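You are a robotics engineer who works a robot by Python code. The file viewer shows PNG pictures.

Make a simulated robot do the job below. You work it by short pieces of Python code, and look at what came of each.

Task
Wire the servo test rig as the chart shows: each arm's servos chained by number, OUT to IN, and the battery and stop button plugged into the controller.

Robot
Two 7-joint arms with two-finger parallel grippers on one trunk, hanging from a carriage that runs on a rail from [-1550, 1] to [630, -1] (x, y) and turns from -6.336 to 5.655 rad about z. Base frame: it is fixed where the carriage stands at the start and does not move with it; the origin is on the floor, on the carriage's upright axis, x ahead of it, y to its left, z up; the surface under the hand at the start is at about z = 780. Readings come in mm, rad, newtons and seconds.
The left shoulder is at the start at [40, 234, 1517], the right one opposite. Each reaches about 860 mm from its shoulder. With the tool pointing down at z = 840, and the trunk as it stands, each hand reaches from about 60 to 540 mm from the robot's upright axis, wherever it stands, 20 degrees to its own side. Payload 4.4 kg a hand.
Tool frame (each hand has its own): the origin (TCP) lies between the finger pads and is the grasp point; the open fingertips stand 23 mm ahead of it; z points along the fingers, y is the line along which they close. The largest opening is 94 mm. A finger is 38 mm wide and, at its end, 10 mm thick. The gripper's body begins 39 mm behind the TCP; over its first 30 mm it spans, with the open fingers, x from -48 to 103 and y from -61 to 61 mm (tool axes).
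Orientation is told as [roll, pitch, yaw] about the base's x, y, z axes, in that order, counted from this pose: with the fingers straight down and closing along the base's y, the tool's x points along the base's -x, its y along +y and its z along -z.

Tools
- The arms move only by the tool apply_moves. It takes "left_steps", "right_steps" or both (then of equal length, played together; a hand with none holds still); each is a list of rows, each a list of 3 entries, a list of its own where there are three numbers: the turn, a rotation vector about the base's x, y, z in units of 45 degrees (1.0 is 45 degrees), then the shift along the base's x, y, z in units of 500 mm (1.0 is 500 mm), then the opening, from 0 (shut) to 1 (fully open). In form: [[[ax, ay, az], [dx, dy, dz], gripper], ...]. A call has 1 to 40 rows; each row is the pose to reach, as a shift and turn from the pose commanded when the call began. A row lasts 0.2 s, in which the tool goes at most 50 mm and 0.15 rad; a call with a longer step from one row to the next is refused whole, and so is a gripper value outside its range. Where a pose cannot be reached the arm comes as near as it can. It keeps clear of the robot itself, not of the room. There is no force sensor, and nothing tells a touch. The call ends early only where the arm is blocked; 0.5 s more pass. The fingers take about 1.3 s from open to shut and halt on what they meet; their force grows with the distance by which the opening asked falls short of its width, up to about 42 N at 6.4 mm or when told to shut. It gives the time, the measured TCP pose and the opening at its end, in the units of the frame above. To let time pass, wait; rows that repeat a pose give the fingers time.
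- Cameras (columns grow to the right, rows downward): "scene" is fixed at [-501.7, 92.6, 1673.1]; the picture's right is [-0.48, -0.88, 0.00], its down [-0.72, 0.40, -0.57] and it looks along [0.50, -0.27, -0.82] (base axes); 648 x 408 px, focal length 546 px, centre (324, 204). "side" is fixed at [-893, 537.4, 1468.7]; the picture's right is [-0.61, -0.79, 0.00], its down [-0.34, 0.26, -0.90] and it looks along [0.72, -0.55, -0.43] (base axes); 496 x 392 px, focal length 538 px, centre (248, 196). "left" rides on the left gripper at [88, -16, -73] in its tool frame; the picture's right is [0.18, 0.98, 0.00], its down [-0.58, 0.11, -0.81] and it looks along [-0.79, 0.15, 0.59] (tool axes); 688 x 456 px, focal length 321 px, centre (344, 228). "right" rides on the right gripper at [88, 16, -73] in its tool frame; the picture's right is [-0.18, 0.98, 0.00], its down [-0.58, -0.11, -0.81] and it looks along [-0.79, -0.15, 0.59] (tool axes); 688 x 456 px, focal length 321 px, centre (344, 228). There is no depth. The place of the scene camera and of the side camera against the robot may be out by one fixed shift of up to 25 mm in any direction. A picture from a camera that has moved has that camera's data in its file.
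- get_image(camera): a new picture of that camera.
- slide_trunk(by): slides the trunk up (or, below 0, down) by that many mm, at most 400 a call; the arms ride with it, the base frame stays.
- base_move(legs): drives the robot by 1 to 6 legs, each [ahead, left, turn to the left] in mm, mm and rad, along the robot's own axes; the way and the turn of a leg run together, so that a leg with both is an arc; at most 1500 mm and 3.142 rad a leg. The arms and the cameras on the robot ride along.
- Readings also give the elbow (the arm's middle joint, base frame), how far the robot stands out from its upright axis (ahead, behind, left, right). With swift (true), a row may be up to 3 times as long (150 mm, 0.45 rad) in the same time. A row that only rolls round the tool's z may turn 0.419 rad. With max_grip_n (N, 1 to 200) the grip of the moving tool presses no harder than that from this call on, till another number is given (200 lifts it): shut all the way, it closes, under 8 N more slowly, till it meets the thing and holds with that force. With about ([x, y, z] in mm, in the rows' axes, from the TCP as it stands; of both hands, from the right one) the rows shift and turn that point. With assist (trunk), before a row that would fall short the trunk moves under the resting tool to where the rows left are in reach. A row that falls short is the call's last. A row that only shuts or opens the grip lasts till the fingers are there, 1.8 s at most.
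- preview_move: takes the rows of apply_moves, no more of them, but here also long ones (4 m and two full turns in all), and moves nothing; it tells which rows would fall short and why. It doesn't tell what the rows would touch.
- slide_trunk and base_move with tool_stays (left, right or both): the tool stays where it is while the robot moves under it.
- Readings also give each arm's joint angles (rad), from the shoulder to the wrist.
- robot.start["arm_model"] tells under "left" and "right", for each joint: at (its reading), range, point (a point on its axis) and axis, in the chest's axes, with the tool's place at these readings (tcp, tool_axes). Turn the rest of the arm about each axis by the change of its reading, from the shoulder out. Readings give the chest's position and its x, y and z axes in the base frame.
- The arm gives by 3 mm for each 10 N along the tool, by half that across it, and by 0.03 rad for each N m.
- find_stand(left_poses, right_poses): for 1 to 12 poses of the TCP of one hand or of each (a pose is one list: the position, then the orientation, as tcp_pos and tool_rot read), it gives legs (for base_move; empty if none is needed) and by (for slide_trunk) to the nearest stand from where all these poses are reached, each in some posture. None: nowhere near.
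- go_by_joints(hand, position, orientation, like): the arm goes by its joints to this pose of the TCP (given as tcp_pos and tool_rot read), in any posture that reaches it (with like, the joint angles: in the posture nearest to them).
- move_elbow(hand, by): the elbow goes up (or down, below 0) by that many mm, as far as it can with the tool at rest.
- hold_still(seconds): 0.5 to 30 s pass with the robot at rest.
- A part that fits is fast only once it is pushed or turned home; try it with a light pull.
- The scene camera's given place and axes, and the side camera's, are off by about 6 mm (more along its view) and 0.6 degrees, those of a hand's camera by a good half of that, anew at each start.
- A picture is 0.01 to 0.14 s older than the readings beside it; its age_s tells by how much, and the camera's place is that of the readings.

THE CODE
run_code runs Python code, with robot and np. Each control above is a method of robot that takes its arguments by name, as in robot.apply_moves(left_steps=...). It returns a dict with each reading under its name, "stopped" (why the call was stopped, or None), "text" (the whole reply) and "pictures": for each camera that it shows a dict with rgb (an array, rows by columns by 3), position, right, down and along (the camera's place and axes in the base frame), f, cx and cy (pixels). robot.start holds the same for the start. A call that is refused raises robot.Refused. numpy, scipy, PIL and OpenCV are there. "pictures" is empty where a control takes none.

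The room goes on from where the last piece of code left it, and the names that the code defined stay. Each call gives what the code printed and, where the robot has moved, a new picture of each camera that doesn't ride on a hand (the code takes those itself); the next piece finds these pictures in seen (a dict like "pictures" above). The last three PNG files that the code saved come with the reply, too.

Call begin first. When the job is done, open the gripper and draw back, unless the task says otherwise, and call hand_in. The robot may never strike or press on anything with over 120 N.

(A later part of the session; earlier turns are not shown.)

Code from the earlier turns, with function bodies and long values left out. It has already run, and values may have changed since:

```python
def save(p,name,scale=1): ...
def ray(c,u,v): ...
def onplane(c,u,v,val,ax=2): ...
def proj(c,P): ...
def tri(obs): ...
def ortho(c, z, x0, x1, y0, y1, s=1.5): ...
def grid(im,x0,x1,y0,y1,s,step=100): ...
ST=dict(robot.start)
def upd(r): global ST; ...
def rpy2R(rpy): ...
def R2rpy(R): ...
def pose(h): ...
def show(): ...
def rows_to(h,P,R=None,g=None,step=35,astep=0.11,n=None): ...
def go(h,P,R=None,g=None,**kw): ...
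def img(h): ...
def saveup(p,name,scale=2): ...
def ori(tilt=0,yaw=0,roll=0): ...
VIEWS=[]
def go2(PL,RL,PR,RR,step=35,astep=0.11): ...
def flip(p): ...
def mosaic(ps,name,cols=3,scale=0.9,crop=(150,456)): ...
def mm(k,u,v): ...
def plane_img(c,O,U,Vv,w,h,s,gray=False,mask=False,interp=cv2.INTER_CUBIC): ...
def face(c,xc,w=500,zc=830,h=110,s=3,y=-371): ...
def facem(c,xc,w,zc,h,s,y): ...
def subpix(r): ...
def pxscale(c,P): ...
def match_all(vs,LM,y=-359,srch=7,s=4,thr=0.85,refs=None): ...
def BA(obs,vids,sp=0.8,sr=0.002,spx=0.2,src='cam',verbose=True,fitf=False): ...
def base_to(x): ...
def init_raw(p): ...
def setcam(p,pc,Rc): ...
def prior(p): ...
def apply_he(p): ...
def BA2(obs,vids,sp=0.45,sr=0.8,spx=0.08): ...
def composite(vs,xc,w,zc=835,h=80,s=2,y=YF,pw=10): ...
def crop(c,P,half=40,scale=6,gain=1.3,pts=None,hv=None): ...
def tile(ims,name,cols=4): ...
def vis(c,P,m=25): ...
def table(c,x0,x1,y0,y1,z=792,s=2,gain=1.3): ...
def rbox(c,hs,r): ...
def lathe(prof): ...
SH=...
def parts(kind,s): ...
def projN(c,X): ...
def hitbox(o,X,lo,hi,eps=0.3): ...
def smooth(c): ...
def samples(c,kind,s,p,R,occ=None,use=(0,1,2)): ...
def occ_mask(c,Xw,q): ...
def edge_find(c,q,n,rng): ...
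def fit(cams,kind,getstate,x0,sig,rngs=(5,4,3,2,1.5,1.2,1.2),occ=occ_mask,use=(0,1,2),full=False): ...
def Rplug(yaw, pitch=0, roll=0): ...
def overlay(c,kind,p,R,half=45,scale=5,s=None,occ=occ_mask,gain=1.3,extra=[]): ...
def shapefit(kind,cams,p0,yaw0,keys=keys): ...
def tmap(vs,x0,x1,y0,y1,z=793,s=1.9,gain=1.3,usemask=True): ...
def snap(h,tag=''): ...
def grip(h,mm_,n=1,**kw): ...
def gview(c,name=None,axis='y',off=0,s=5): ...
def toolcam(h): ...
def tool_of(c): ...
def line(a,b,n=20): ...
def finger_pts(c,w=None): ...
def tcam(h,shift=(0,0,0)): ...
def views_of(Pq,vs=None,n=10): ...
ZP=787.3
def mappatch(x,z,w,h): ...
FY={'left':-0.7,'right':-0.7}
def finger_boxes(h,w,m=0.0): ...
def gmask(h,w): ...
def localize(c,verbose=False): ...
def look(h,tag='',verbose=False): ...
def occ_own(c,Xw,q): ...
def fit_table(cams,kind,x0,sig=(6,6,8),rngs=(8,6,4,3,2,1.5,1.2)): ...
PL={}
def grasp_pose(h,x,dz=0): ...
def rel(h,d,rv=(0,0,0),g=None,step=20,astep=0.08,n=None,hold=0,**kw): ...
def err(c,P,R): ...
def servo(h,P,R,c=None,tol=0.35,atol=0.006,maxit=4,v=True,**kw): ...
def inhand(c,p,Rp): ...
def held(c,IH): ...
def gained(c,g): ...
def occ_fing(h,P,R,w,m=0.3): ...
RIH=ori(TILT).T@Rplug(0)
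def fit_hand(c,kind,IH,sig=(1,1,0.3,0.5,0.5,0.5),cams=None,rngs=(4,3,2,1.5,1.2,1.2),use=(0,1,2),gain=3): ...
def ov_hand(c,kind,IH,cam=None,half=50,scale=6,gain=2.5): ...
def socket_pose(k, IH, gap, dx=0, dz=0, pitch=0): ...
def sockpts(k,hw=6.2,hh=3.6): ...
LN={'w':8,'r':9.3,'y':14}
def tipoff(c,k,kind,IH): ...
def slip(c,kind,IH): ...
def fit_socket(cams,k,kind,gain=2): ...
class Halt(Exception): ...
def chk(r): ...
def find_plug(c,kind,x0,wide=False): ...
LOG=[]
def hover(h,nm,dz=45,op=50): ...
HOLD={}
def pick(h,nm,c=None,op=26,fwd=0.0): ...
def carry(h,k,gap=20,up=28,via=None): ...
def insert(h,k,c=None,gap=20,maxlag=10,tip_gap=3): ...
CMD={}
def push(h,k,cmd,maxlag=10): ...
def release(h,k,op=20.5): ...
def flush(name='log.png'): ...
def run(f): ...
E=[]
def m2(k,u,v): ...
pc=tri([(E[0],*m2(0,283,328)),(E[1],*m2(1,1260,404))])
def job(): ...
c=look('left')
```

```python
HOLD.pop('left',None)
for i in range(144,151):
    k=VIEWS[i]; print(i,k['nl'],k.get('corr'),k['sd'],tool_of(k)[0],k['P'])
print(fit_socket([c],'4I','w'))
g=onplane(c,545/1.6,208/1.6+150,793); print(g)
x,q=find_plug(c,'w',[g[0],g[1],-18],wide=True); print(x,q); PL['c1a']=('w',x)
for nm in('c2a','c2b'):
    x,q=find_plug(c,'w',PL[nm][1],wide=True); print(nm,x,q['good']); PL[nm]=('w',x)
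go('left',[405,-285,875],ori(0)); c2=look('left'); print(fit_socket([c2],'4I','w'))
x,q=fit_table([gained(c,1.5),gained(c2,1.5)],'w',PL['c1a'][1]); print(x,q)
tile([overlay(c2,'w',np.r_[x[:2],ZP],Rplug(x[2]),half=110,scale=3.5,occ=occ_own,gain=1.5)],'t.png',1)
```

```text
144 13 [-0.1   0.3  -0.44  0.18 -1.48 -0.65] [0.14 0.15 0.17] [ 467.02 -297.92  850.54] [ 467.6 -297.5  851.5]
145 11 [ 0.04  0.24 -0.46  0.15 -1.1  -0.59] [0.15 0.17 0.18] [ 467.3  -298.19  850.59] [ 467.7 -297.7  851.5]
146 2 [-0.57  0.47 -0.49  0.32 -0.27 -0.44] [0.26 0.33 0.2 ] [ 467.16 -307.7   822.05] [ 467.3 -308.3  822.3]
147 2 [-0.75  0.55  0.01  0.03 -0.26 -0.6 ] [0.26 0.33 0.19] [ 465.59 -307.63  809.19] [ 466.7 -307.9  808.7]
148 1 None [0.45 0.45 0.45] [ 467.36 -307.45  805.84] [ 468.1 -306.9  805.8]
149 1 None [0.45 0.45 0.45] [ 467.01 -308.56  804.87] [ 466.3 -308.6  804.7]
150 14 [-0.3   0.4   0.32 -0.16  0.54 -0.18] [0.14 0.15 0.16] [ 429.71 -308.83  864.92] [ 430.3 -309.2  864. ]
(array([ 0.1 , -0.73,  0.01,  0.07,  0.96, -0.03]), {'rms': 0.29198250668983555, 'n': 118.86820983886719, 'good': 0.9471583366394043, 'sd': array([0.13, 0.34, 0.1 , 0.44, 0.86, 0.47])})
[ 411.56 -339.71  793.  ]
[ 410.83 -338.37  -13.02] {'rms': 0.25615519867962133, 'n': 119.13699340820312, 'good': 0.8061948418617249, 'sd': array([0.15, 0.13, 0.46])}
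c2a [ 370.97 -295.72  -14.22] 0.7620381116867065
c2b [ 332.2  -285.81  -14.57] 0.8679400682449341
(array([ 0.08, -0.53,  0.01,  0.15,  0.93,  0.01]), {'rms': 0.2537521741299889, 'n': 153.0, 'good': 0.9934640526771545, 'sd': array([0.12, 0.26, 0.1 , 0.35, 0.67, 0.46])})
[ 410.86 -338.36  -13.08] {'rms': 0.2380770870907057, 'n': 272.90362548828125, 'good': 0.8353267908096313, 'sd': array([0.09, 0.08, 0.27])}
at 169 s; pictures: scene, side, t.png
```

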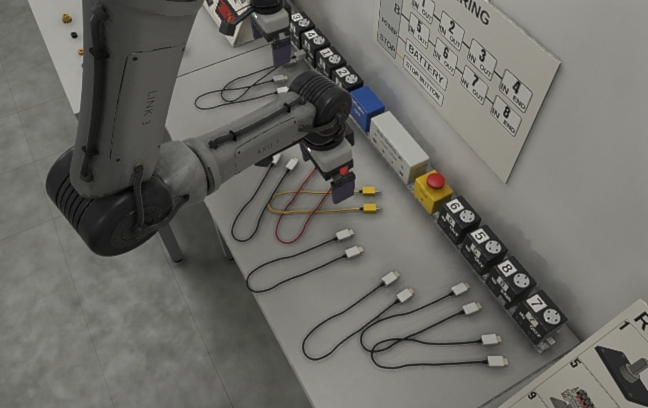

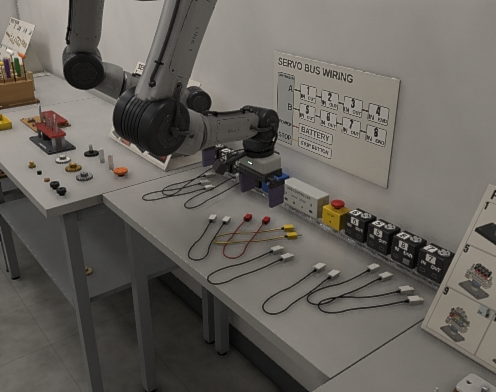

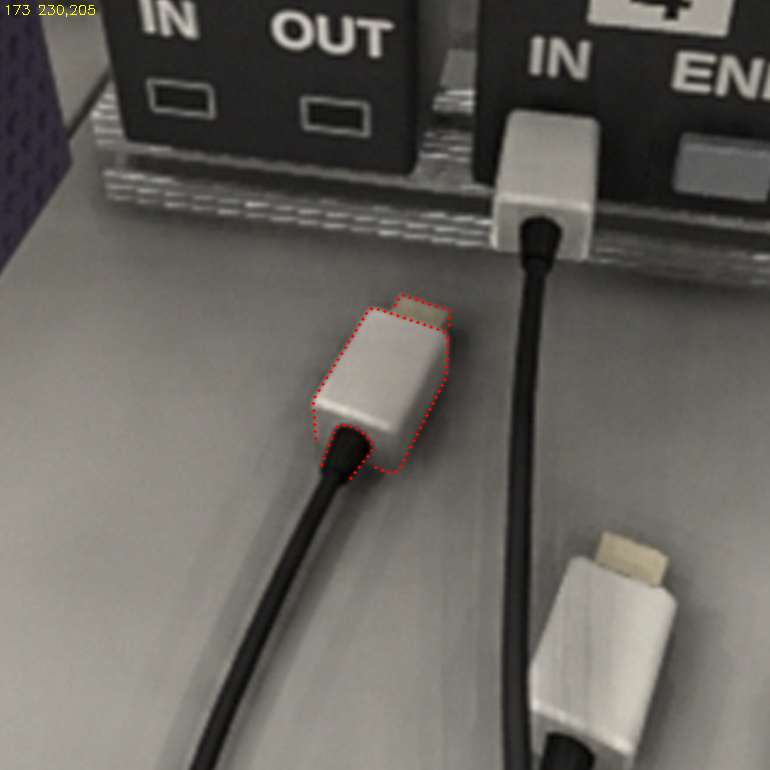

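```python
PL['c1a']=('w',x)
def run(f):
    ok=True
    try: f()
    except Halt as e: print('HALT:',e); ok=False
    finally: flush()
    return ok
def place(h,xy,yaw,op=24):
    nm,kind,IH=HOLD[h]; R=Rplug(yaw)@IH[1].T; P=np.r_[xy,ZP]-R@IH[0]
    chk(go(h,P+[0,0,22],R,step=20)); c=look(h); d,rv=err(c,P+[0,0,2.5],R); chk(rel(h,d,rv,step=10)); c=look(h); d,rv=err(c,P+[0,0,0.3],R); chk(rel(h,d))
    grip(h,op); HOLD.pop(h); PL[nm]=(kind,np.r_[xy,yaw]); chk(rel(h,[0,0,30],step=15))
def job():
    h='left'; kind,x=PL['c1a']; f=Rplug(x[2])[:,0]*11
    P,R=grasp_pose(h,x,50); chk(go(h,P-f,R,g=22/94)); grip(h,22)
    pick(h,'c1a',op=22,fwd=11)
    place(h,[440,-305],-8)
    hover(h,'c1a')
run(job); show()
```

```text
pick c1a d [-0.13 -0.57 -0.34] w 14.8 IH [-34.19  -0.67  22.05] fit [0.26 0.03 0.   0.01] rms 0.36
hover c1a [ 448.09 -314.68    8.14] rms 0.23 good 0.82 nl 11
left [443.2, -283.0, 853.2] [0.0, -0.091, -1.711] w 49.7 q [-0.222, 0.424, -0.314, 1.485, 0.337, -1.061, 0.124] el [508.5, 11.0, 1174.1]
right [-2.5, -198.5, 929.1] [0.0, -0.082, -1.567] w 93.8 q [-0.52, -0.023, -0.274, 1.894, -0.178, -1.318, 0.271] el [-89.1, 119.3, 1176.7]
t 181.2 base [127.4, -2.3, -1.555] out [331.0, 191.0, 454.0, 293.0] chest [128.5, 0.4, 1516.5]
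at 181 s; pictures: scene, side, log.png
```

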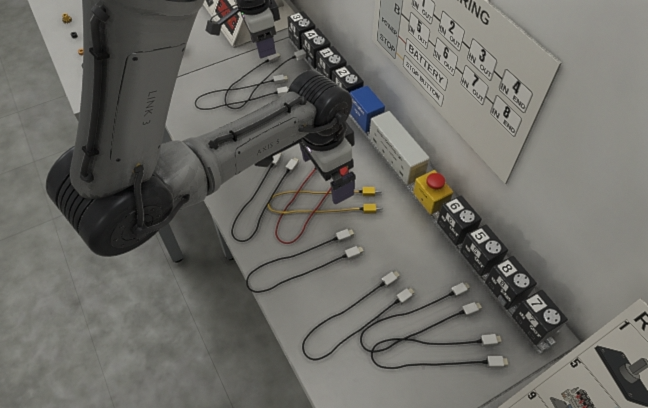

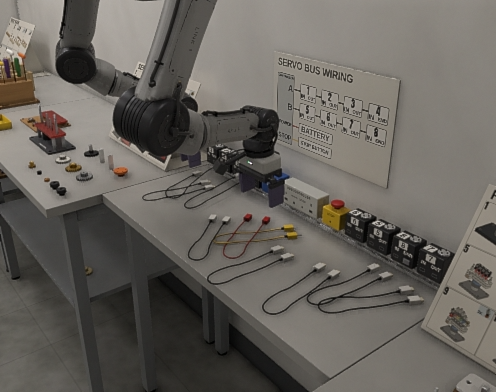

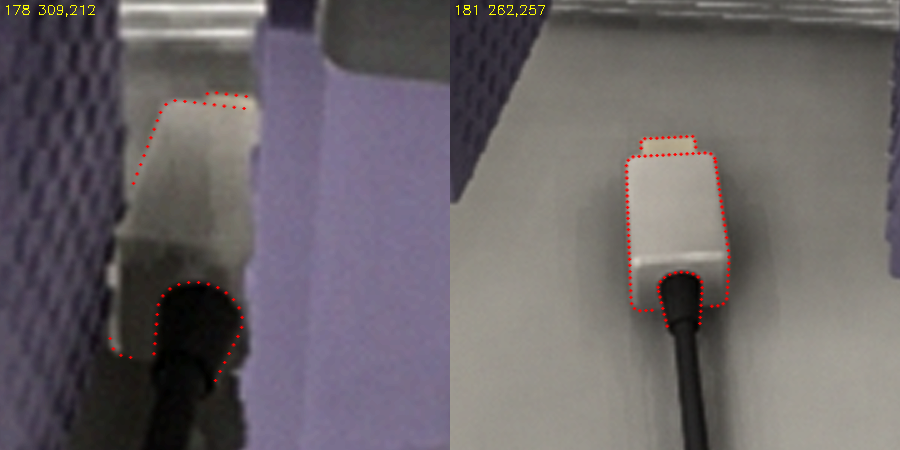

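```python
def pick(h,nm,c=None,op=26,fwd=0.0,lift=True):
    kind,x=PL[nm]; f=Rplug(x[2])[:,0]*fwd
    grip(h,op); c=look(h)
    for dz in(17,3):
        P,R=grasp_pose(h,x,dz); P-=f; d,rv=err(c,P,R); chk(rel(h,d,rv if (dz>10 or abs(rv).max()>0.012) else (0,0,0),step=10 if dz<10 else 20)); c=look(h)
        x2,q=fit_table([gained(c,2)],kind,x,rngs=(3,2,1.5,1.2))
        if abs(x2-x)[:2].max()>1.5: LOG.append(overlay(c,kind,np.r_[x[:2],ZP],Rplug(x[2]),half=75,scale=3,occ=occ_own,gain=2)); raise Halt('plug moved %s'%(x2-x))
        if dz>10 and c['nl']>3: x=(x+x2)/2
    P,R=grasp_pose(h,x,0); P-=f; d,rv=err(c,P,R); chk(rel(h,d)); c=look(h); d,rv=err(c,P,R)
    if abs(d).max()>1.3: chk(rel(h,d*0.8)); c=look(h); d,rv=err(c,P,R)
    if abs(d).max()>1.6: LOG.append(overlay(c,kind,np.r_[x[:2],ZP],Rplug(x[2]),half=75,scale=3,occ=occ_own,gain=2)); raise Halt('grasp pose not reached %s'%d)
    grip(h,0); w=ST[h+'_grip_width']; c1=look(h)
    if c1['nl']<4:
        w0=1/(c['sd'][2]**2+0.15**2); w1=1/c1['sd'][2]**2; c1['position'][2]+=(tool_of(c)[0][2]-tool_of(c1)[0][2])*w0/(w0+w1)
    P1,R1=tool_of(c1); a=R1.T@(np.r_[x[:2],ZP]-P1); a[1]=FY[h]; pw=P1+R1@a; pw[2]=ZP
    Rw=R1@RIH; yw=np.degrees(np.arctan2(Rw[1,0],Rw[0,0]))+90
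    IH,xx,q=fit_hand(c1,kind,inhand(c1,pw,Rplug(yw)),sig=(1.5,1,0.05,0.4,0.1,0.1),use=(0,2))
    print('pick',nm,'d',d,'w',w,'IH',IH[0],'fit',xx[:4],'rms %.2f'%q['rms'],'nl',c['nl'],c1['nl'])
    HOLD[h]=(nm,kind,IH); LOG.append(ov_hand(c1,kind,IH,half=45,scale=5))
    if not 13.5<w<16.5: raise Halt('odd width')
    if lift: chk(rel(h,[0,max(0,-300-P1[1])*0.5,25],step=12)); chk(rel(h,[0,max(0,-300-P1[1])*0.5,25],step=25))
    return IH
def push(h,k,cmd,maxlag=10):
    nm,kind,IH=HOLD[h]; ln=LN[kind]; tr=[]; c=look(h); t,ang=tipoff(c,k,kind,IH); ok=False; s_=0; prev=t[1]; still=0
    for i in range(30):
        st=1.5
        d=[-t[0]*0.5,-st,-t[2]*0.5] if t[1]>ln-0.3 else [0,-st,0]
        chk(rel(h,d)); cmd-=st; CMD[h]=cmd; c=look(h); t,ang=tipoff(c,k,kind,IH); lag=t[1]-cmd
        if lag>3: s_=slip(c,kind,IH)
        g=t[1]-s_; tr.append('%.1f/%.1f'%(g,lag)); still=still+1 if abs(prev-g)<0.2 else 0; prev=g
        if (g<0.1 and still>=1 and lag>6.5) or (g<1.0 and still>=2 and lag>8): ok=True; break
        if lag>maxlag or s_<-1.2 or (g>ln-1.0 and lag>4): break
    print('push gap/lag',' '.join(tr),'| t',t,ang,'slip %.2f'%s_)
    if not ok:
        chk(rel(h,[0,lag,0])); CMD[h]=cmd+lag; LOG.append(ov_hand(c,kind,IH,half=45,scale=5)); raise Halt('not seated')
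    chk(rel(h,[0,lag+2,0])); c=look(h); t2,_=tipoff(c,k,kind,IH); chk(rel(h,[0,-2,0])); print('after light pull gap %.2f'%(t2[1]-slip(c,kind,IH)))
    return c
def job():
    pick('left','c1a'); c=carry('left','3O'); insert('left','3O',c); release('left','3O')
    go('left',[360,-230,900],ori(0),g=1.0); c=look('left'); save(np.clip(c['rgb'][150:]*1.3,0,255).astype(np.uint8),'a.png',1.6)
run(job); show()
```

```text
HALT: plug moved [ 1.   -1.68 -0.35]
left [445.8, -293.2, 823.7] [0.0, -0.089, -1.426] w 25.5 q [-0.173, 0.319, -0.234, 1.33, 0.271, -1.012, 0.3] el [474.3, -0.3, 1162.5]
right [-2.3, -198.4, 929.1] [0.0, -0.082, -1.567] w 93.8 q [-0.52, -0.023, -0.274, 1.894, -0.178, -1.318, 0.271] el [-89.1, 119.3, 1176.7]
t 183.2 base [127.5, -2.3, -1.555] out [343.0, 191.0, 414.0, 293.0] chest [128.6, 0.5, 1516.5]
at 183 s; pictures: scene, side, log.png
```

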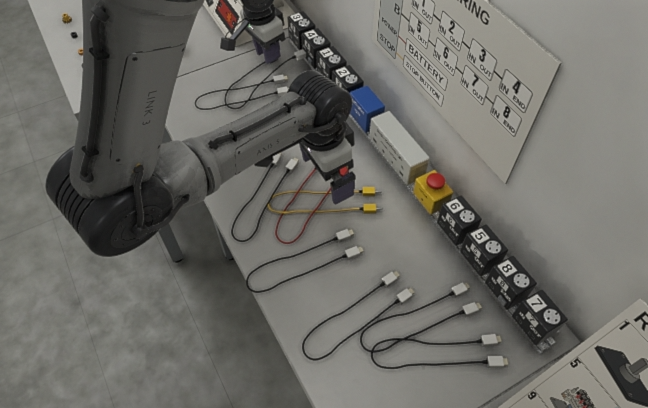

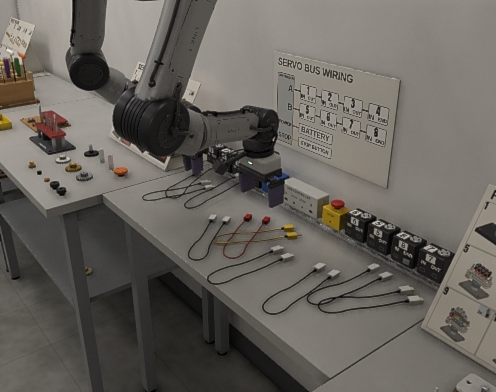

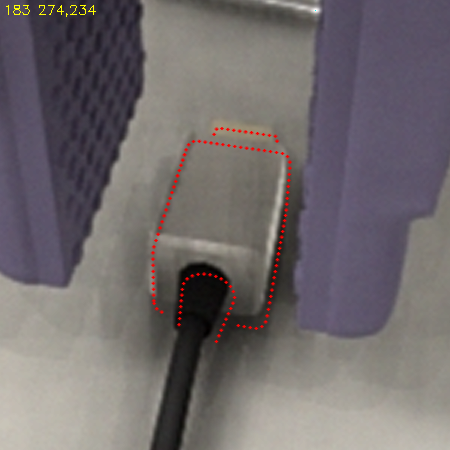

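```python
k=VIEWS[-1]; print(k['nl'],k.get('corr'))
upd(robot.hold_still(seconds=2)); c=look('left'); print(c['nl'],fit_table([gained(c,2)],'w',PL['c1a'][1])[0])
rel('left',[0,8,28]); grip('left',50); c=look('left'); print(c['nl'],fit_table([gained(c,2)],'w',PL['c1a'][1])[0])
upd(robot.hold_still(seconds=2)); c=look('left'); x=fit_table([gained(c,2)],'w',PL['c1a'][1])[0]; print(c['nl'],x); PL['c1a']=('w',x)
```

```text
1 None
1 [ 449.21 -316.21    7.76]
5 [ 448.17 -314.73    8.31]
5 [ 448.17 -314.73    8.3 ]
at 189 s; pictures: scene, side
```

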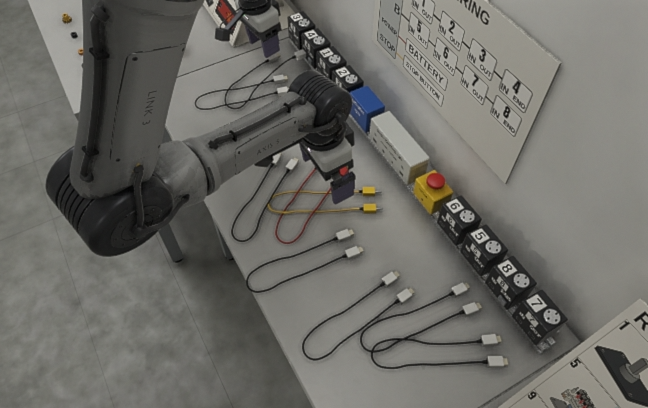

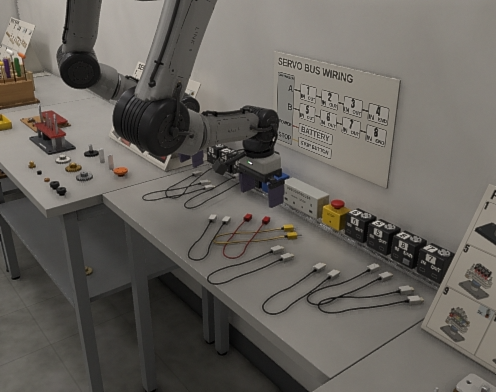

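```python
BH={'left':[], 'right':[]}
for k in VIEWS[-60:]:
    if k.get('nl',0)>=8 and k['h']=='left': BH['left'].append(k['corr'][:3].copy())
print(np.mean(BH['left'],0),np.std(BH['left'],0))
def look(h,tag='',verbose=False):
    c=snap(h,tag); b=np.mean(BH[h][-25:],0) if len(BH[h])>3 else np.zeros(3)
    c['position']=c['position']+b; localize(c,verbose)
    if c['nl']>=8: BH[h].append(c['corr'][:3]+b)
    if len(VIEWS)>60: VIEWS[-20].pop('sm',None)
    return c
def anchor(c,kind,x):
    # weak fix: use the resting plug as a landmark
    if c['nl']>=5: return c
    p=np.r_[x[:2],ZP]
    s,q=fit([gained(c,2)],kind,lambda s:(SH[kind],p+s[:3],Rplug(x[2]+s[3])),np.zeros(4),list(c['sd'])+[0.5],rngs=(6,4,3,2,1.5,1.2),occ=occ_own)
    if abs(s[:3]).max()<2: c['position']=c['position']-s[:3]; c['sd']=np.minimum(c['sd'],0.28)
    return c
def pick(h,nm,c=None,op=26,fwd=0.0,lift=True):
    kind,x=PL[nm]; f=Rplug(x[2])[:,0]*fwd
    def lk(): return anchor(look(h),kind,x)
    grip(h,op); c=lk()
    for dz in(17,3):
        P,R=grasp_pose(h,x,dz); P-=f; d,rv=err(c,P,R); chk(rel(h,d,rv if (dz>10 or abs(rv).max()>0.012) else (0,0,0),step=10 if dz<10 else 20)); c=lk()
        x2,q=fit_table([gained(c,2)],kind,x,rngs=(4,3,2,1.5,1.2))
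        if abs(x2-x)[:2].max()>1.5: LOG.append(overlay(c,kind,np.r_[x[:2],ZP],Rplug(x[2]),half=75,scale=3,occ=occ_own,gain=2)); raise Halt('plug moved %s'%(x2-x))
        if dz>10 and c['nl']>4: x=(x+x2)/2
    P,R=grasp_pose(h,x,0); P-=f; d,rv=err(c,P,R); chk(rel(h,d)); c=lk(); d,rv=err(c,P,R)
    if abs(d).max()>1.3: chk(rel(h,d*0.8)); c=lk(); d,rv=err(c,P,R)
    if abs(d).max()>1.6: LOG.append(overlay(c,kind,np.r_[x[:2],ZP],Rplug(x[2]),half=75,scale=3,occ=occ_own,gain=2)); raise Halt('grasp pose not reached %s'%d)
    grip(h,0); w=ST[h+'_grip_width']; c1=look(h)
    if c1['nl']<5:
        w0=1/(c['sd'][2]**2+0.15**2); w1=1/c1['sd'][2]**2; c1['position'][2]+=(tool_of(c)[0][2]-tool_of(c1)[0][2])*w0/(w0+w1)
    P1,R1=tool_of(c1); a=R1.T@(np.r_[x[:2],ZP]-P1); a[1]=FY[h]; pw=P1+R1@a; pw[2]=ZP
    Rw=R1@RIH; yw=np.degrees(np.arctan2(Rw[1,0],Rw[0,0]))+90
    IH,xx,q=fit_hand(c1,kind,inhand(c1,pw,Rplug(yw)),sig=(1.5,1,0.05,0.4,0.1,0.1),use=(0,2))
    print('pick',nm,'d',d,'w',w,'IH',IH[0],'fit',xx[:4],'rms %.2f'%q['rms'],'nl',c['nl'],c1['nl'])
    HOLD[h]=(nm,kind,IH); LOG.append(ov_hand(c1,kind,IH,half=45,scale=5))
    if not 13.5<w<16.5: raise Halt('odd width')
    if lift: chk(rel(h,[0,max(0,-300-P1[1])*0.5,25],step=12)); chk(rel(h,[0,max(0,-300-P1[1])*0.5,25],step=25))
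    return IH
run(job); show()
```

```text
[ 0.04  0.35 -0.07] [0.33 0.41 0.36]
pick c1a d [ 0.73  0.93 -0.05] w 14.5 IH [-22.05  -0.55  20.89] fit [1.01 0.15 0.   0.01] rms 0.26 nl 1 1
carry 3O slip [ 0.06 -0.08  0.    0.06] rms 0.32 good 0.93 nl 16
aim 3O [-0.35  9.07  0.33] [ 0.3  -1.84 -3.56] nl 10 it 6
push gap/lag 7.8/0.3 6.8/0.7 6.3/1.7 6.2/3.1 5.7/4.1 4.6/4.5 4.1/5.5 3.3/6.3 -0.1/4.3 -0.3/5.6 -0.4/7.0 | t [ 0.1  -0.46 -0.09] [-5.28 10.21  4.62] slip -0.01
after light pull gap -0.41
seated 3O [ 0.04 -0.45  0.01  0.    0.62  0.03] rms 0.20 good 0.99
left [361.6, -229.7, 897.3] [-0.002, -0.002, -1.57] w 93.6 q [-0.344, 0.323, -0.346, 1.756, 0.175, -1.318, 0.382] el [471.2, 58.0, 1168.9]
right [-2.2, -197.1, 929.6] [0.0, -0.082, -1.567] w 93.8 q [-0.52, -0.023, -0.274, 1.894, -0.178, -1.316, 0.271] el [-92.1, 118.7, 1176.5]
t 210.9 base [127.4, -2.3, -1.555] out [283.0, 191.0, 417.0, 293.0] chest [129.1, 0.6, 1517.0]
at 211 s; pictures: scene, side, a.png, log.png
```

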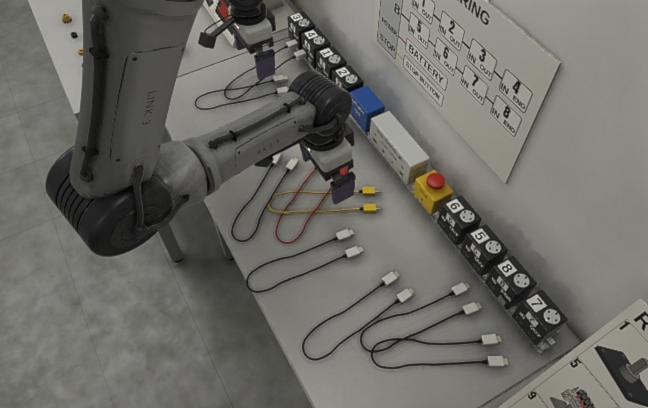

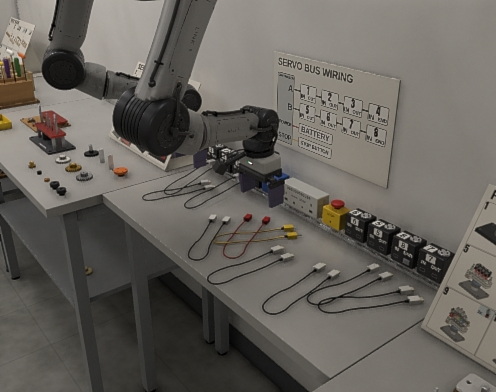

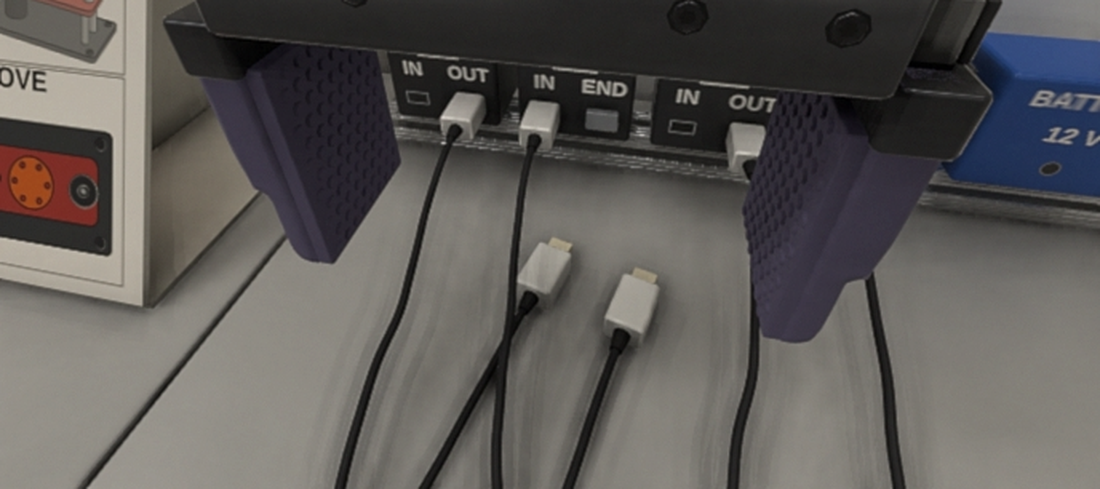

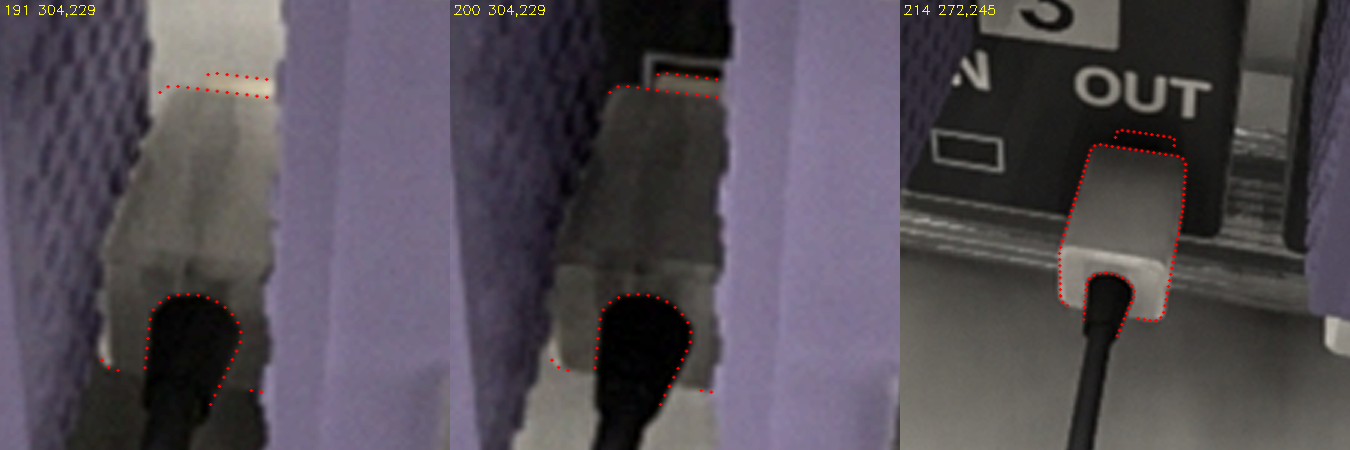

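```python
def overview(h,P,o=(0,0,0),name='a.png',sc=1.6):
    if h in HOLD: raise Halt('still holding')
    chk(go(h,P,ori(*o),g=1.0)); c=look(h); save(np.clip(c['rgb'][150:]*1.3,0,255).astype(np.uint8),name,sc); return c
def job():
    global ov
    hover('left','c2b'); pick('left','c2b'); c=carry('left','2O',via=[[335,-270,895],[225,-285,895]]); insert('left','2O',c); release('left','2O')
    ov=overview('left',[330,-200,930],(-8,0,0))
run(job); show()
```

```text
hover c2b [ 332.47 -285.79  -14.19] rms 0.28 good 0.79 nl 12
pick c2b d [-0.35  0.1   0.18] w 14.8 IH [-22.6   -0.71  20.41] fit [ 0.42 -0.01  0.   -0.15] rms 0.25 nl 11 11
carry 2O slip [ 0.09 -0.02  0.    0.08] rms 0.36 good 0.90 nl 38
aim 2O [-0.08  9.    0.26] [ 2.12 -3.12 -1.16] nl 18 it 7
push gap/lag 8.0/0.5 6.8/0.8 6.6/2.1 6.3/3.3 6.1/4.6 4.6/4.6 4.0/5.5 3.9/6.9 0.7/5.2 -0.3/5.7 -0.4/7.2 | t [ 0.13 -0.3   0.03] [ 2.23  5.98 -2.17] slip 0.05
after light pull gap -0.38
seated 2O [ 0.17 -0.34  0.02 -0.15  0.41 -0.12] rms 0.21 good 0.95
left [332.0, -201.4, 929.1] [0.002, 0.141, -1.568] w 93.8 q [-0.375, 0.265, -0.353, 1.868, 0.159, -1.555, 0.394] el [451.4, 71.4, 1167.8]
right [-3.0, -199.3, 929.1] [0.0, -0.082, -1.568] w 93.8 q [-0.52, -0.023, -0.272, 1.894, -0.178, -1.318, 0.271] el [-91.0, 115.0, 1175.9]
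t 237.3 base [127.4, -2.3, -1.555] out [282.0, 191.0, 392.0, 293.0] chest [128.6, 0.1, 1516.4]
at 237 s; pictures: scene, side, a.png, log.png
```

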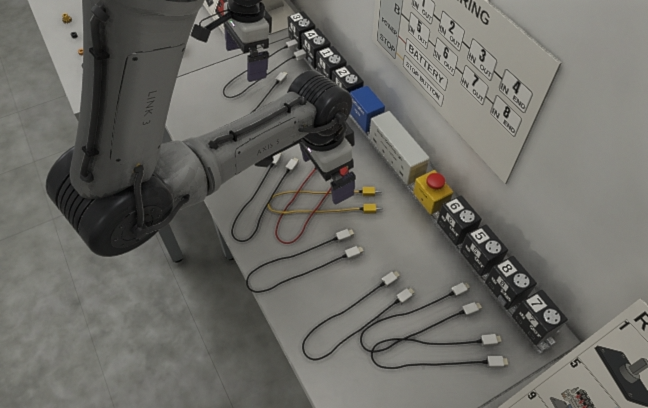

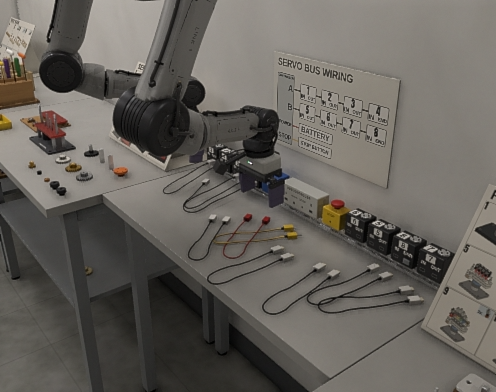

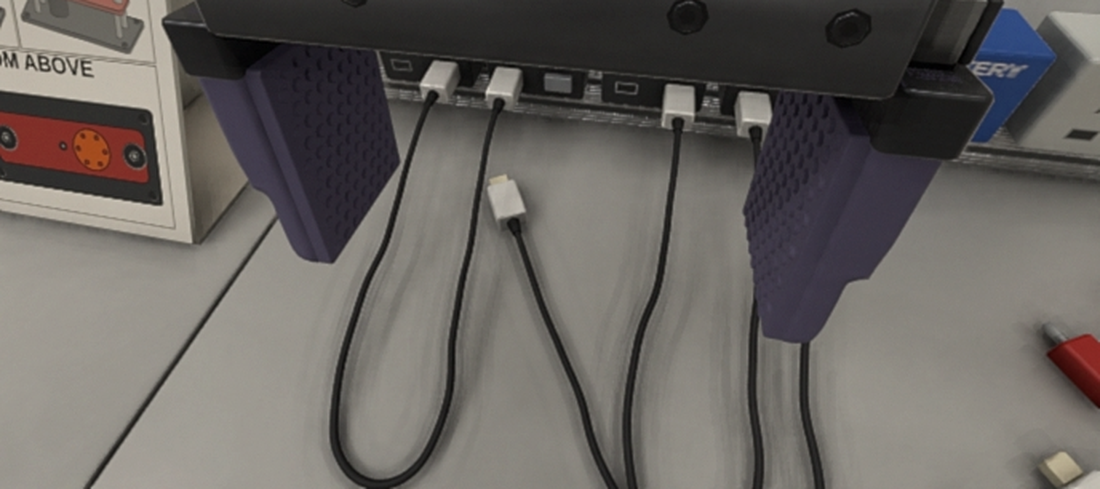

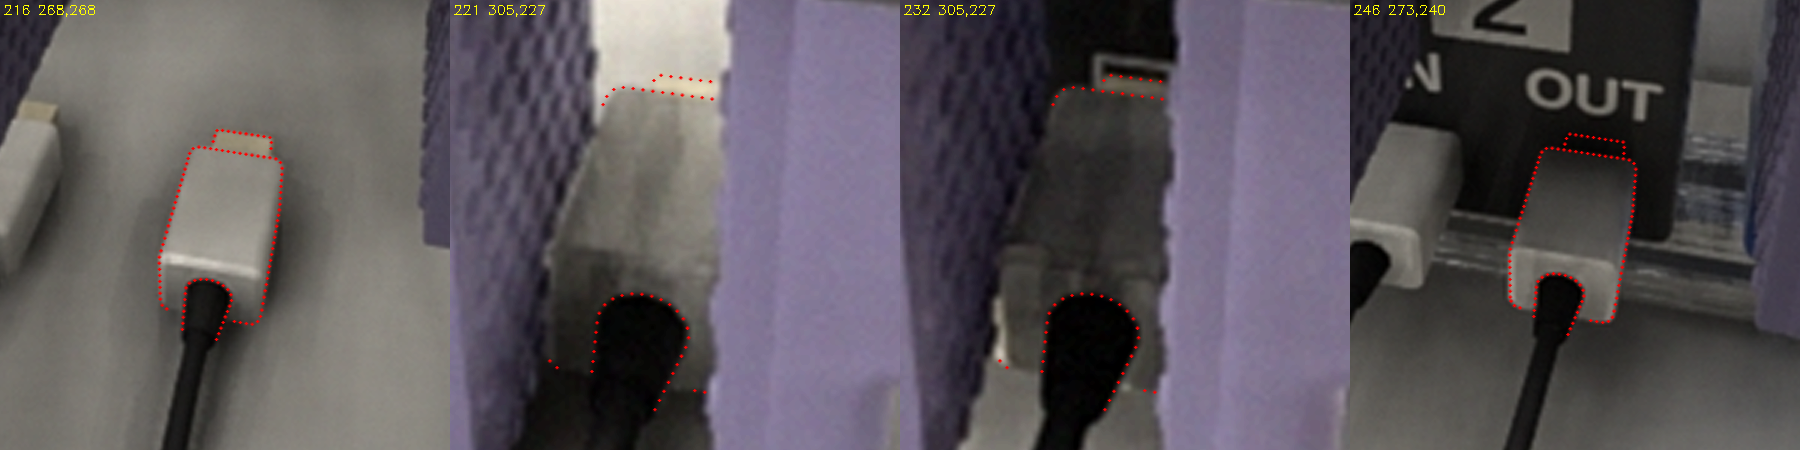

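```python
def guess(c,front,rear,sc=1.6,v0=150):
    a=onplane(c,front[0]/sc,front[1]/sc+v0,793.5); b=onplane(c,rear[0]/sc,rear[1]/sc+v0,793.5); d=a-b
    return np.array([a[0],a[1],np.degrees(np.arctan2(d[1],d[0]))+90])
g=guess(ov,(502,182),(512,212)); print(g); x,q=find_plug(ov,'w',g,wide=True); print(x,q); PL['c2a']=('w',x)
def footprint(h,x,op,fwd=0):
    P,R=grasp_pose(h,x,0); P=P-Rplug(x[2])[:,0]*fwd; o=[]
    for s in(1,-1):
        a=s*op/2+FY[h]; b=s*(op/2+11)+FY[h]; o+=[line([19,a,23],[-19,a,23],12),line([19,b,23],[-19,b,23],12),line([19,a,23],[19,b,23],4),line([-19,a,23],[-19,b,23],4)]
    return P+np.vstack(o)@R.T
def job():
    global c
    c=hover('left','c2a',op=70)
run(job)
x=PL['c2a'][1]
tile([crop(k,np.r_[x[:2],ZP]+[0,15,0],hf,300/hf,1.5,pts=[((0,255,0),footprint('left',x,22))]) for k,hf in((ov,50),(c,75))],'t.png',2)
```

```text
[ 381.05 -300.59   29.09]
[ 381.65 -300.22   30.03] {'rms': 0.289748429223045, 'n': 101.23986053466797, 'good': 0.7668966054916382, 'sd': array([0.17, 0.19, 0.54])}
hover c2a [ 381.64 -300.06   30.54] rms 0.31 good 0.77 nl 5
at 239 s; pictures: scene, side, log.png, t.png
```

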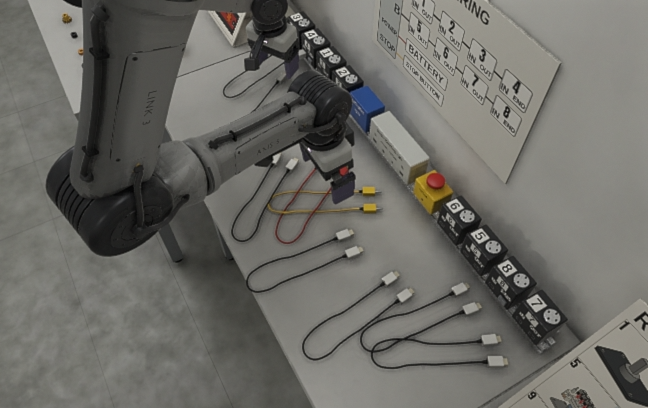

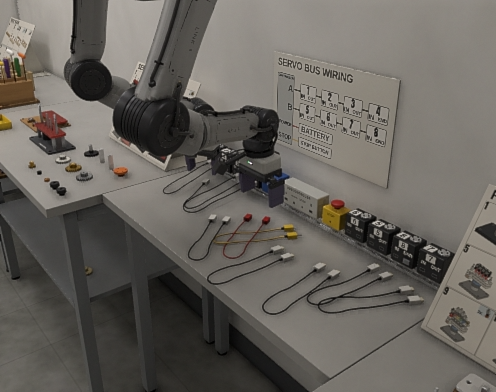

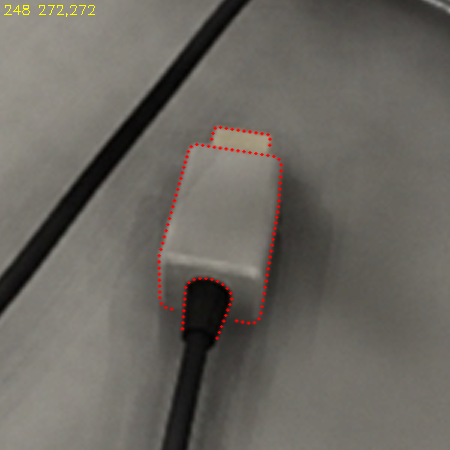

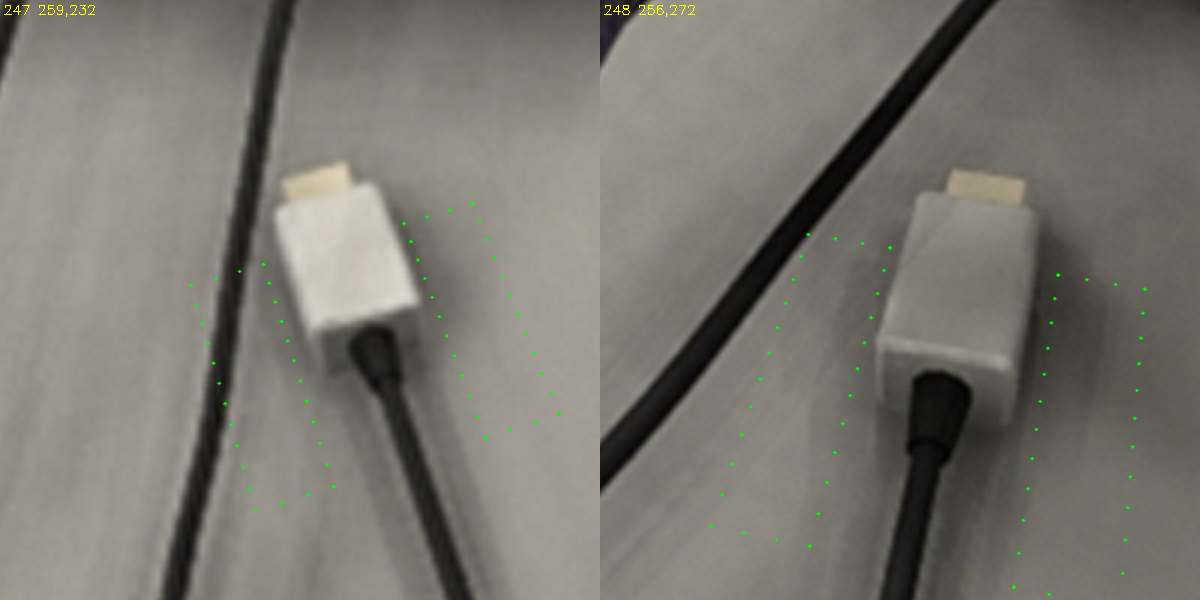

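```python
def slide_in(h,nm,back=40,op=25,dz=4):
    kind,x=PL[nm]; f=Rplug(x[2])[:,0]
    grip(h,op); c=look(h)
    P,R=grasp_pose(h,x,25); d,rv=err(c,P-f*back,R); chk(rel(h,d,rv)); c=look(h)
    P,R=grasp_pose(h,x,dz); d,rv=err(c,P-f*back,R); chk(rel(h,d,step=10)); c=look(h)
    LOG.append(crop(c,(344,300),90,2.5,1.8))
    d,rv=err(c,P-f*back/2,R); chk(rel(h,d,step=7)); c=look(h)
    d,rv=err(c,P,R); chk(rel(h,d,step=7)); c=anchor(look(h),kind,x)
    x2,q=fit_table([gained(c,2)],kind,x,rngs=(5,3,2,1.5,1.2)); print('slid in',x2-x,err(c,P,R),c['nl'])
    LOG.append(overlay(c,kind,np.r_[x[:2],ZP],Rplug(x[2]),half=90,scale=2.5,occ=occ_own,gain=1.8)); return c
def pick(h,nm,c=None,op=26,fwd=0.0,lift=True,dzs=(17,3)):
    kind,x=PL[nm]; f=Rplug(x[2])[:,0]*fwd
    def lk(): return anchor(look(h),kind,x)
    if abs(ST[h+'_grip_width']-op)>2: grip(h,op)
    c=lk()
    for dz in dzs:
        P,R=grasp_pose(h,x,dz); P-=f; d,rv=err(c,P,R); chk(rel(h,d,rv if (dz>10 or abs(rv).max()>0.012) else (0,0,0),step=10 if dz<10 else 20)); c=lk()
        x2,q=fit_table([gained(c,2)],kind,x,rngs=(4,3,2,1.5,1.2))
        if abs(x2-x)[:2].max()>1.5: LOG.append(overlay(c,kind,np.r_[x[:2],ZP],Rplug(x[2]),half=75,scale=3,occ=occ_own,gain=2)); raise Halt('plug moved %s'%(x2-x))
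        if dz>10 and c['nl']>4: x=(x+x2)/2
    P,R=grasp_pose(h,x,0); P-=f; d,rv=err(c,P,R); chk(rel(h,d)); c=lk(); d,rv=err(c,P,R)
    if abs(d).max()>1.3: chk(rel(h,d*0.8)); c=lk(); d,rv=err(c,P,R)
    if abs(d).max()>1.6: LOG.append(overlay(c,kind,np.r_[x[:2],ZP],Rplug(x[2]),half=75,scale=3,occ=occ_own,gain=2)); raise Halt('grasp pose not reached %s'%d)
    grip(h,0); w=ST[h+'_grip_width']; c1=look(h)
    if c1['nl']<5:
        w0=1/(c['sd'][2]**2+0.15**2); w1=1/c1['sd'][2]**2; c1['position'][2]+=(tool_of(c)[0][2]-tool_of(c1)[0][2])*w0/(w0+w1)
    P1,R1=tool_of(c1); a=R1.T@(np.r_[x[:2],ZP]-P1); a[1]=FY[h]; pw=P1+R1@a; pw[2]=ZP
    Rw=R1@RIH; yw=np.degrees(np.arctan2(Rw[1,0],Rw[0,0]))+90
    IH,xx,q=fit_hand(c1,kind,inhand(c1,pw,Rplug(yw)),sig=(1.5,1,0.05,0.4,0.1,0.1),use=(0,2))
    print('pick',nm,'d',d,'w',w,'IH',IH[0],'fit',xx[:4],'rms %.2f'%q['rms'],'nl',c['nl'],c1['nl'])
    HOLD[h]=(nm,kind,IH); LOG.append(ov_hand(c1,kind,IH,half=45,scale=5))
    if not 13.5<w<16.5: raise Halt('odd width')
    if lift: chk(rel(h,[0,max(0,-300-P1[1])*0.5,25],step=12)); chk(rel(h,[0,max(0,-300-P1[1])*0.5,25],step=25))
    return IH
run(lambda: slide_in('left','c2a'))
```

```text
slid in [-0.22 -0.14 -0.92] (array([-1.12, -1.02,  0.57]), array([ 0.,  0., -0.])) 0
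at 245 s; pictures: scene, side, log.png
```

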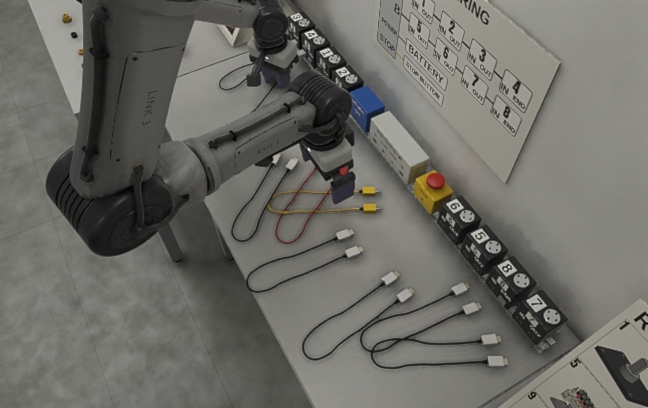

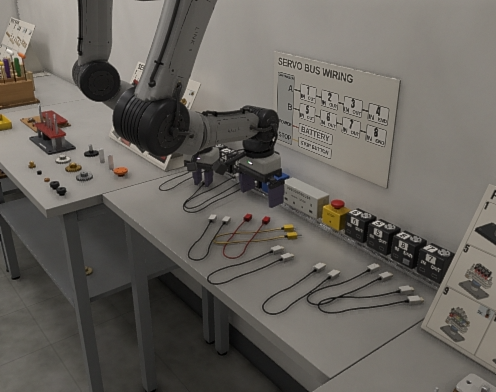

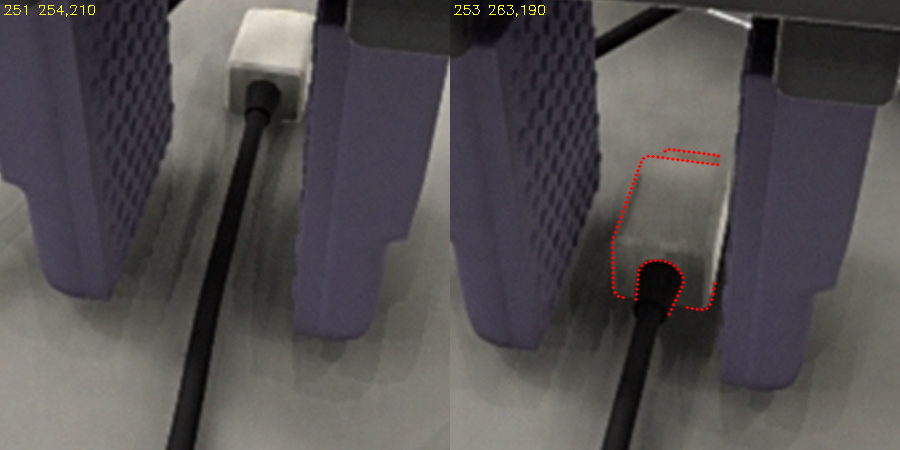

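```python
def job():
    global ov
    h='left'; f=Rplug(PL['c2a'][1][2])[:,0]
    pick(h,'c2a',op=25,lift=False,dzs=())
    chk(rel(h,[0,0,4])); chk(rel(h,-f*22+[0,0,6],step=10)); chk(rel(h,[0,0,60],step=20))
    chk(go(h,[380,-270,895],ori(5)))
    c=carry(h,'3I',via=[[455,-280,895]]); insert(h,'3I',c); release(h,'3I')
    chk(go(h,[420,-280,900])); ov=overview(h,[330,-150,950],(-12,0,0))
run(job); show()
```

```text
pick c2a d [ 0.65  0.07 -0.46] w 14.6 IH [-22.52  -0.62  21.46] fit [ 0.32  0.08  0.   -0.08] rms 0.37 nl 1 1
carry 3I slip [ 0.1  -0.11  0.    0.1 ] rms 0.44 good 0.88 nl 12
aim 3I [ 0.13  8.63 -0.35] [-0.34 -3.88 -2.74] nl 8 it 7
push gap/lag 7.2/0.1 6.9/1.3 6.1/2.0 5.6/3.0 4.7/3.7 4.1/4.6 3.9/5.8 0.9/4.3 -0.3/4.6 -0.4/6.0 -0.2/7.7 | t [ 0.18 -0.17 -0.2 ] [-0.63  7.38 -2.87] slip 0.07
after light pull gap -0.49
seated 3I [ 0.16 -0.34  0.01  0.17  1.18 -0.07] rms 0.26 good 0.95
left [329.9, -150.7, 950.1] [0.003, 0.214, -1.568] w 93.6 q [-0.473, 0.312, -0.377, 1.986, 0.18, -1.627, 0.45] el [466.5, 102.3, 1183.2]
right [-1.7, -198.1, 928.8] [-0.001, -0.082, -1.567] w 93.8 q [-0.52, -0.023, -0.274, 1.894, -0.178, -1.318, 0.271] el [-91.0, 115.0, 1175.9]
t 268.9 base [127.5, -2.3, -1.555] out [246.0, 191.0, 410.0, 293.0] chest [128.6, 0.5, 1516.1]
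at 269 s; pictures: scene, side, a.png, log.png
```

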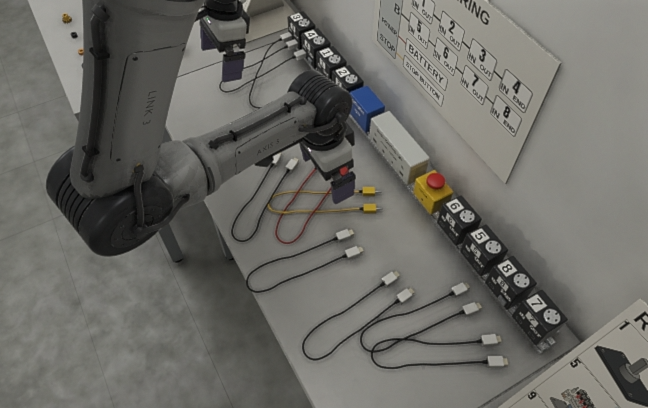

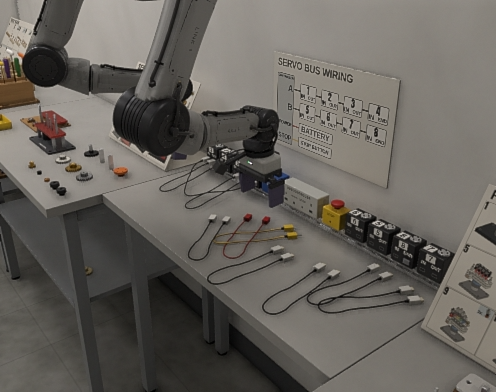

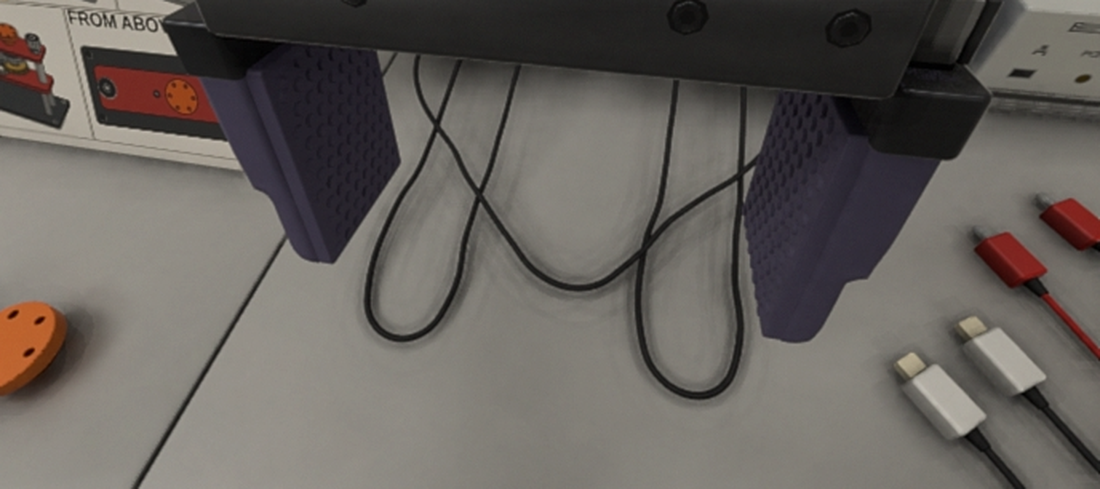

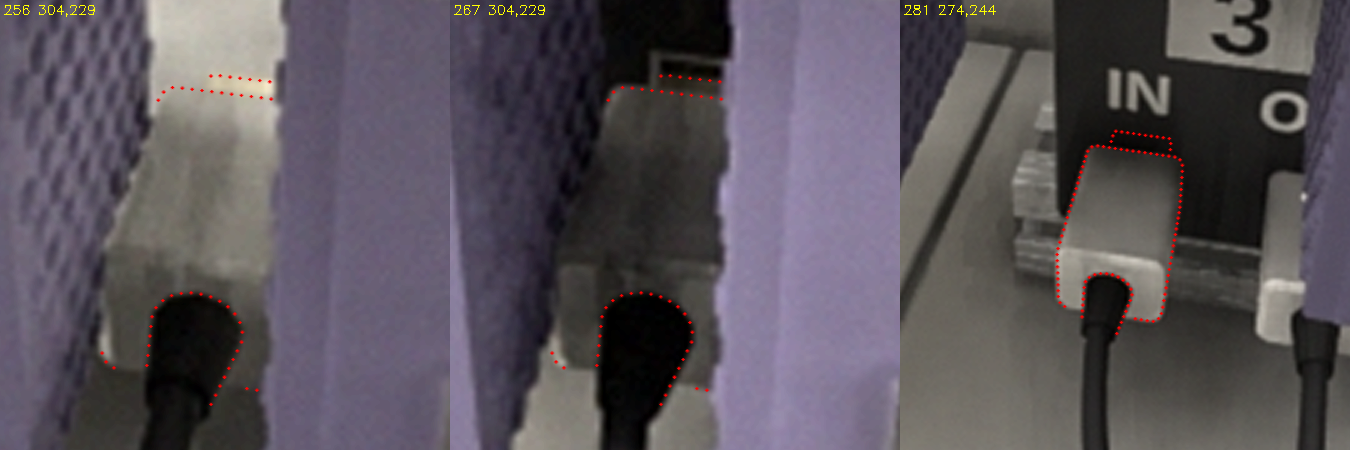

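```python
go('right',[-60,-130,1000],ori(5)); go('left',[330,-150,930],ori(0)); base_to(-60); show()
OV=[]
for P,o in(([80,-130,900],(-15,0,0)),([60,-60,880],(-10,0,0))):
    go('left',P,ori(*o)); OV.append(look('left'))
mosaic(OV,'m.png',cols=2,scale=1.4,crop=(170,456))
```

```text
left [144.4, -148.1, 927.3] [-0.004, 0.001, -1.567] w 93.6 q [-0.548, 0.326, -0.387, 1.963, 0.061, -1.337, 0.471] el [282.6, 130.7, 1195.7]
right [-246.7, -132.3, 999.5] [0.0, -0.082, -1.562] w 93.8 q [-0.764, 0.096, -0.204, 2.232, -0.093, -1.388, 0.234] el [-325.6, 193.4, 1228.6]
t 273.4 base [-61.0, 0.6, -1.551] out [207.0, 270.0, 416.0, 323.0] chest [-57.2, -0.1, 1516.9]
at 275 s; pictures: scene, side, m.png
```

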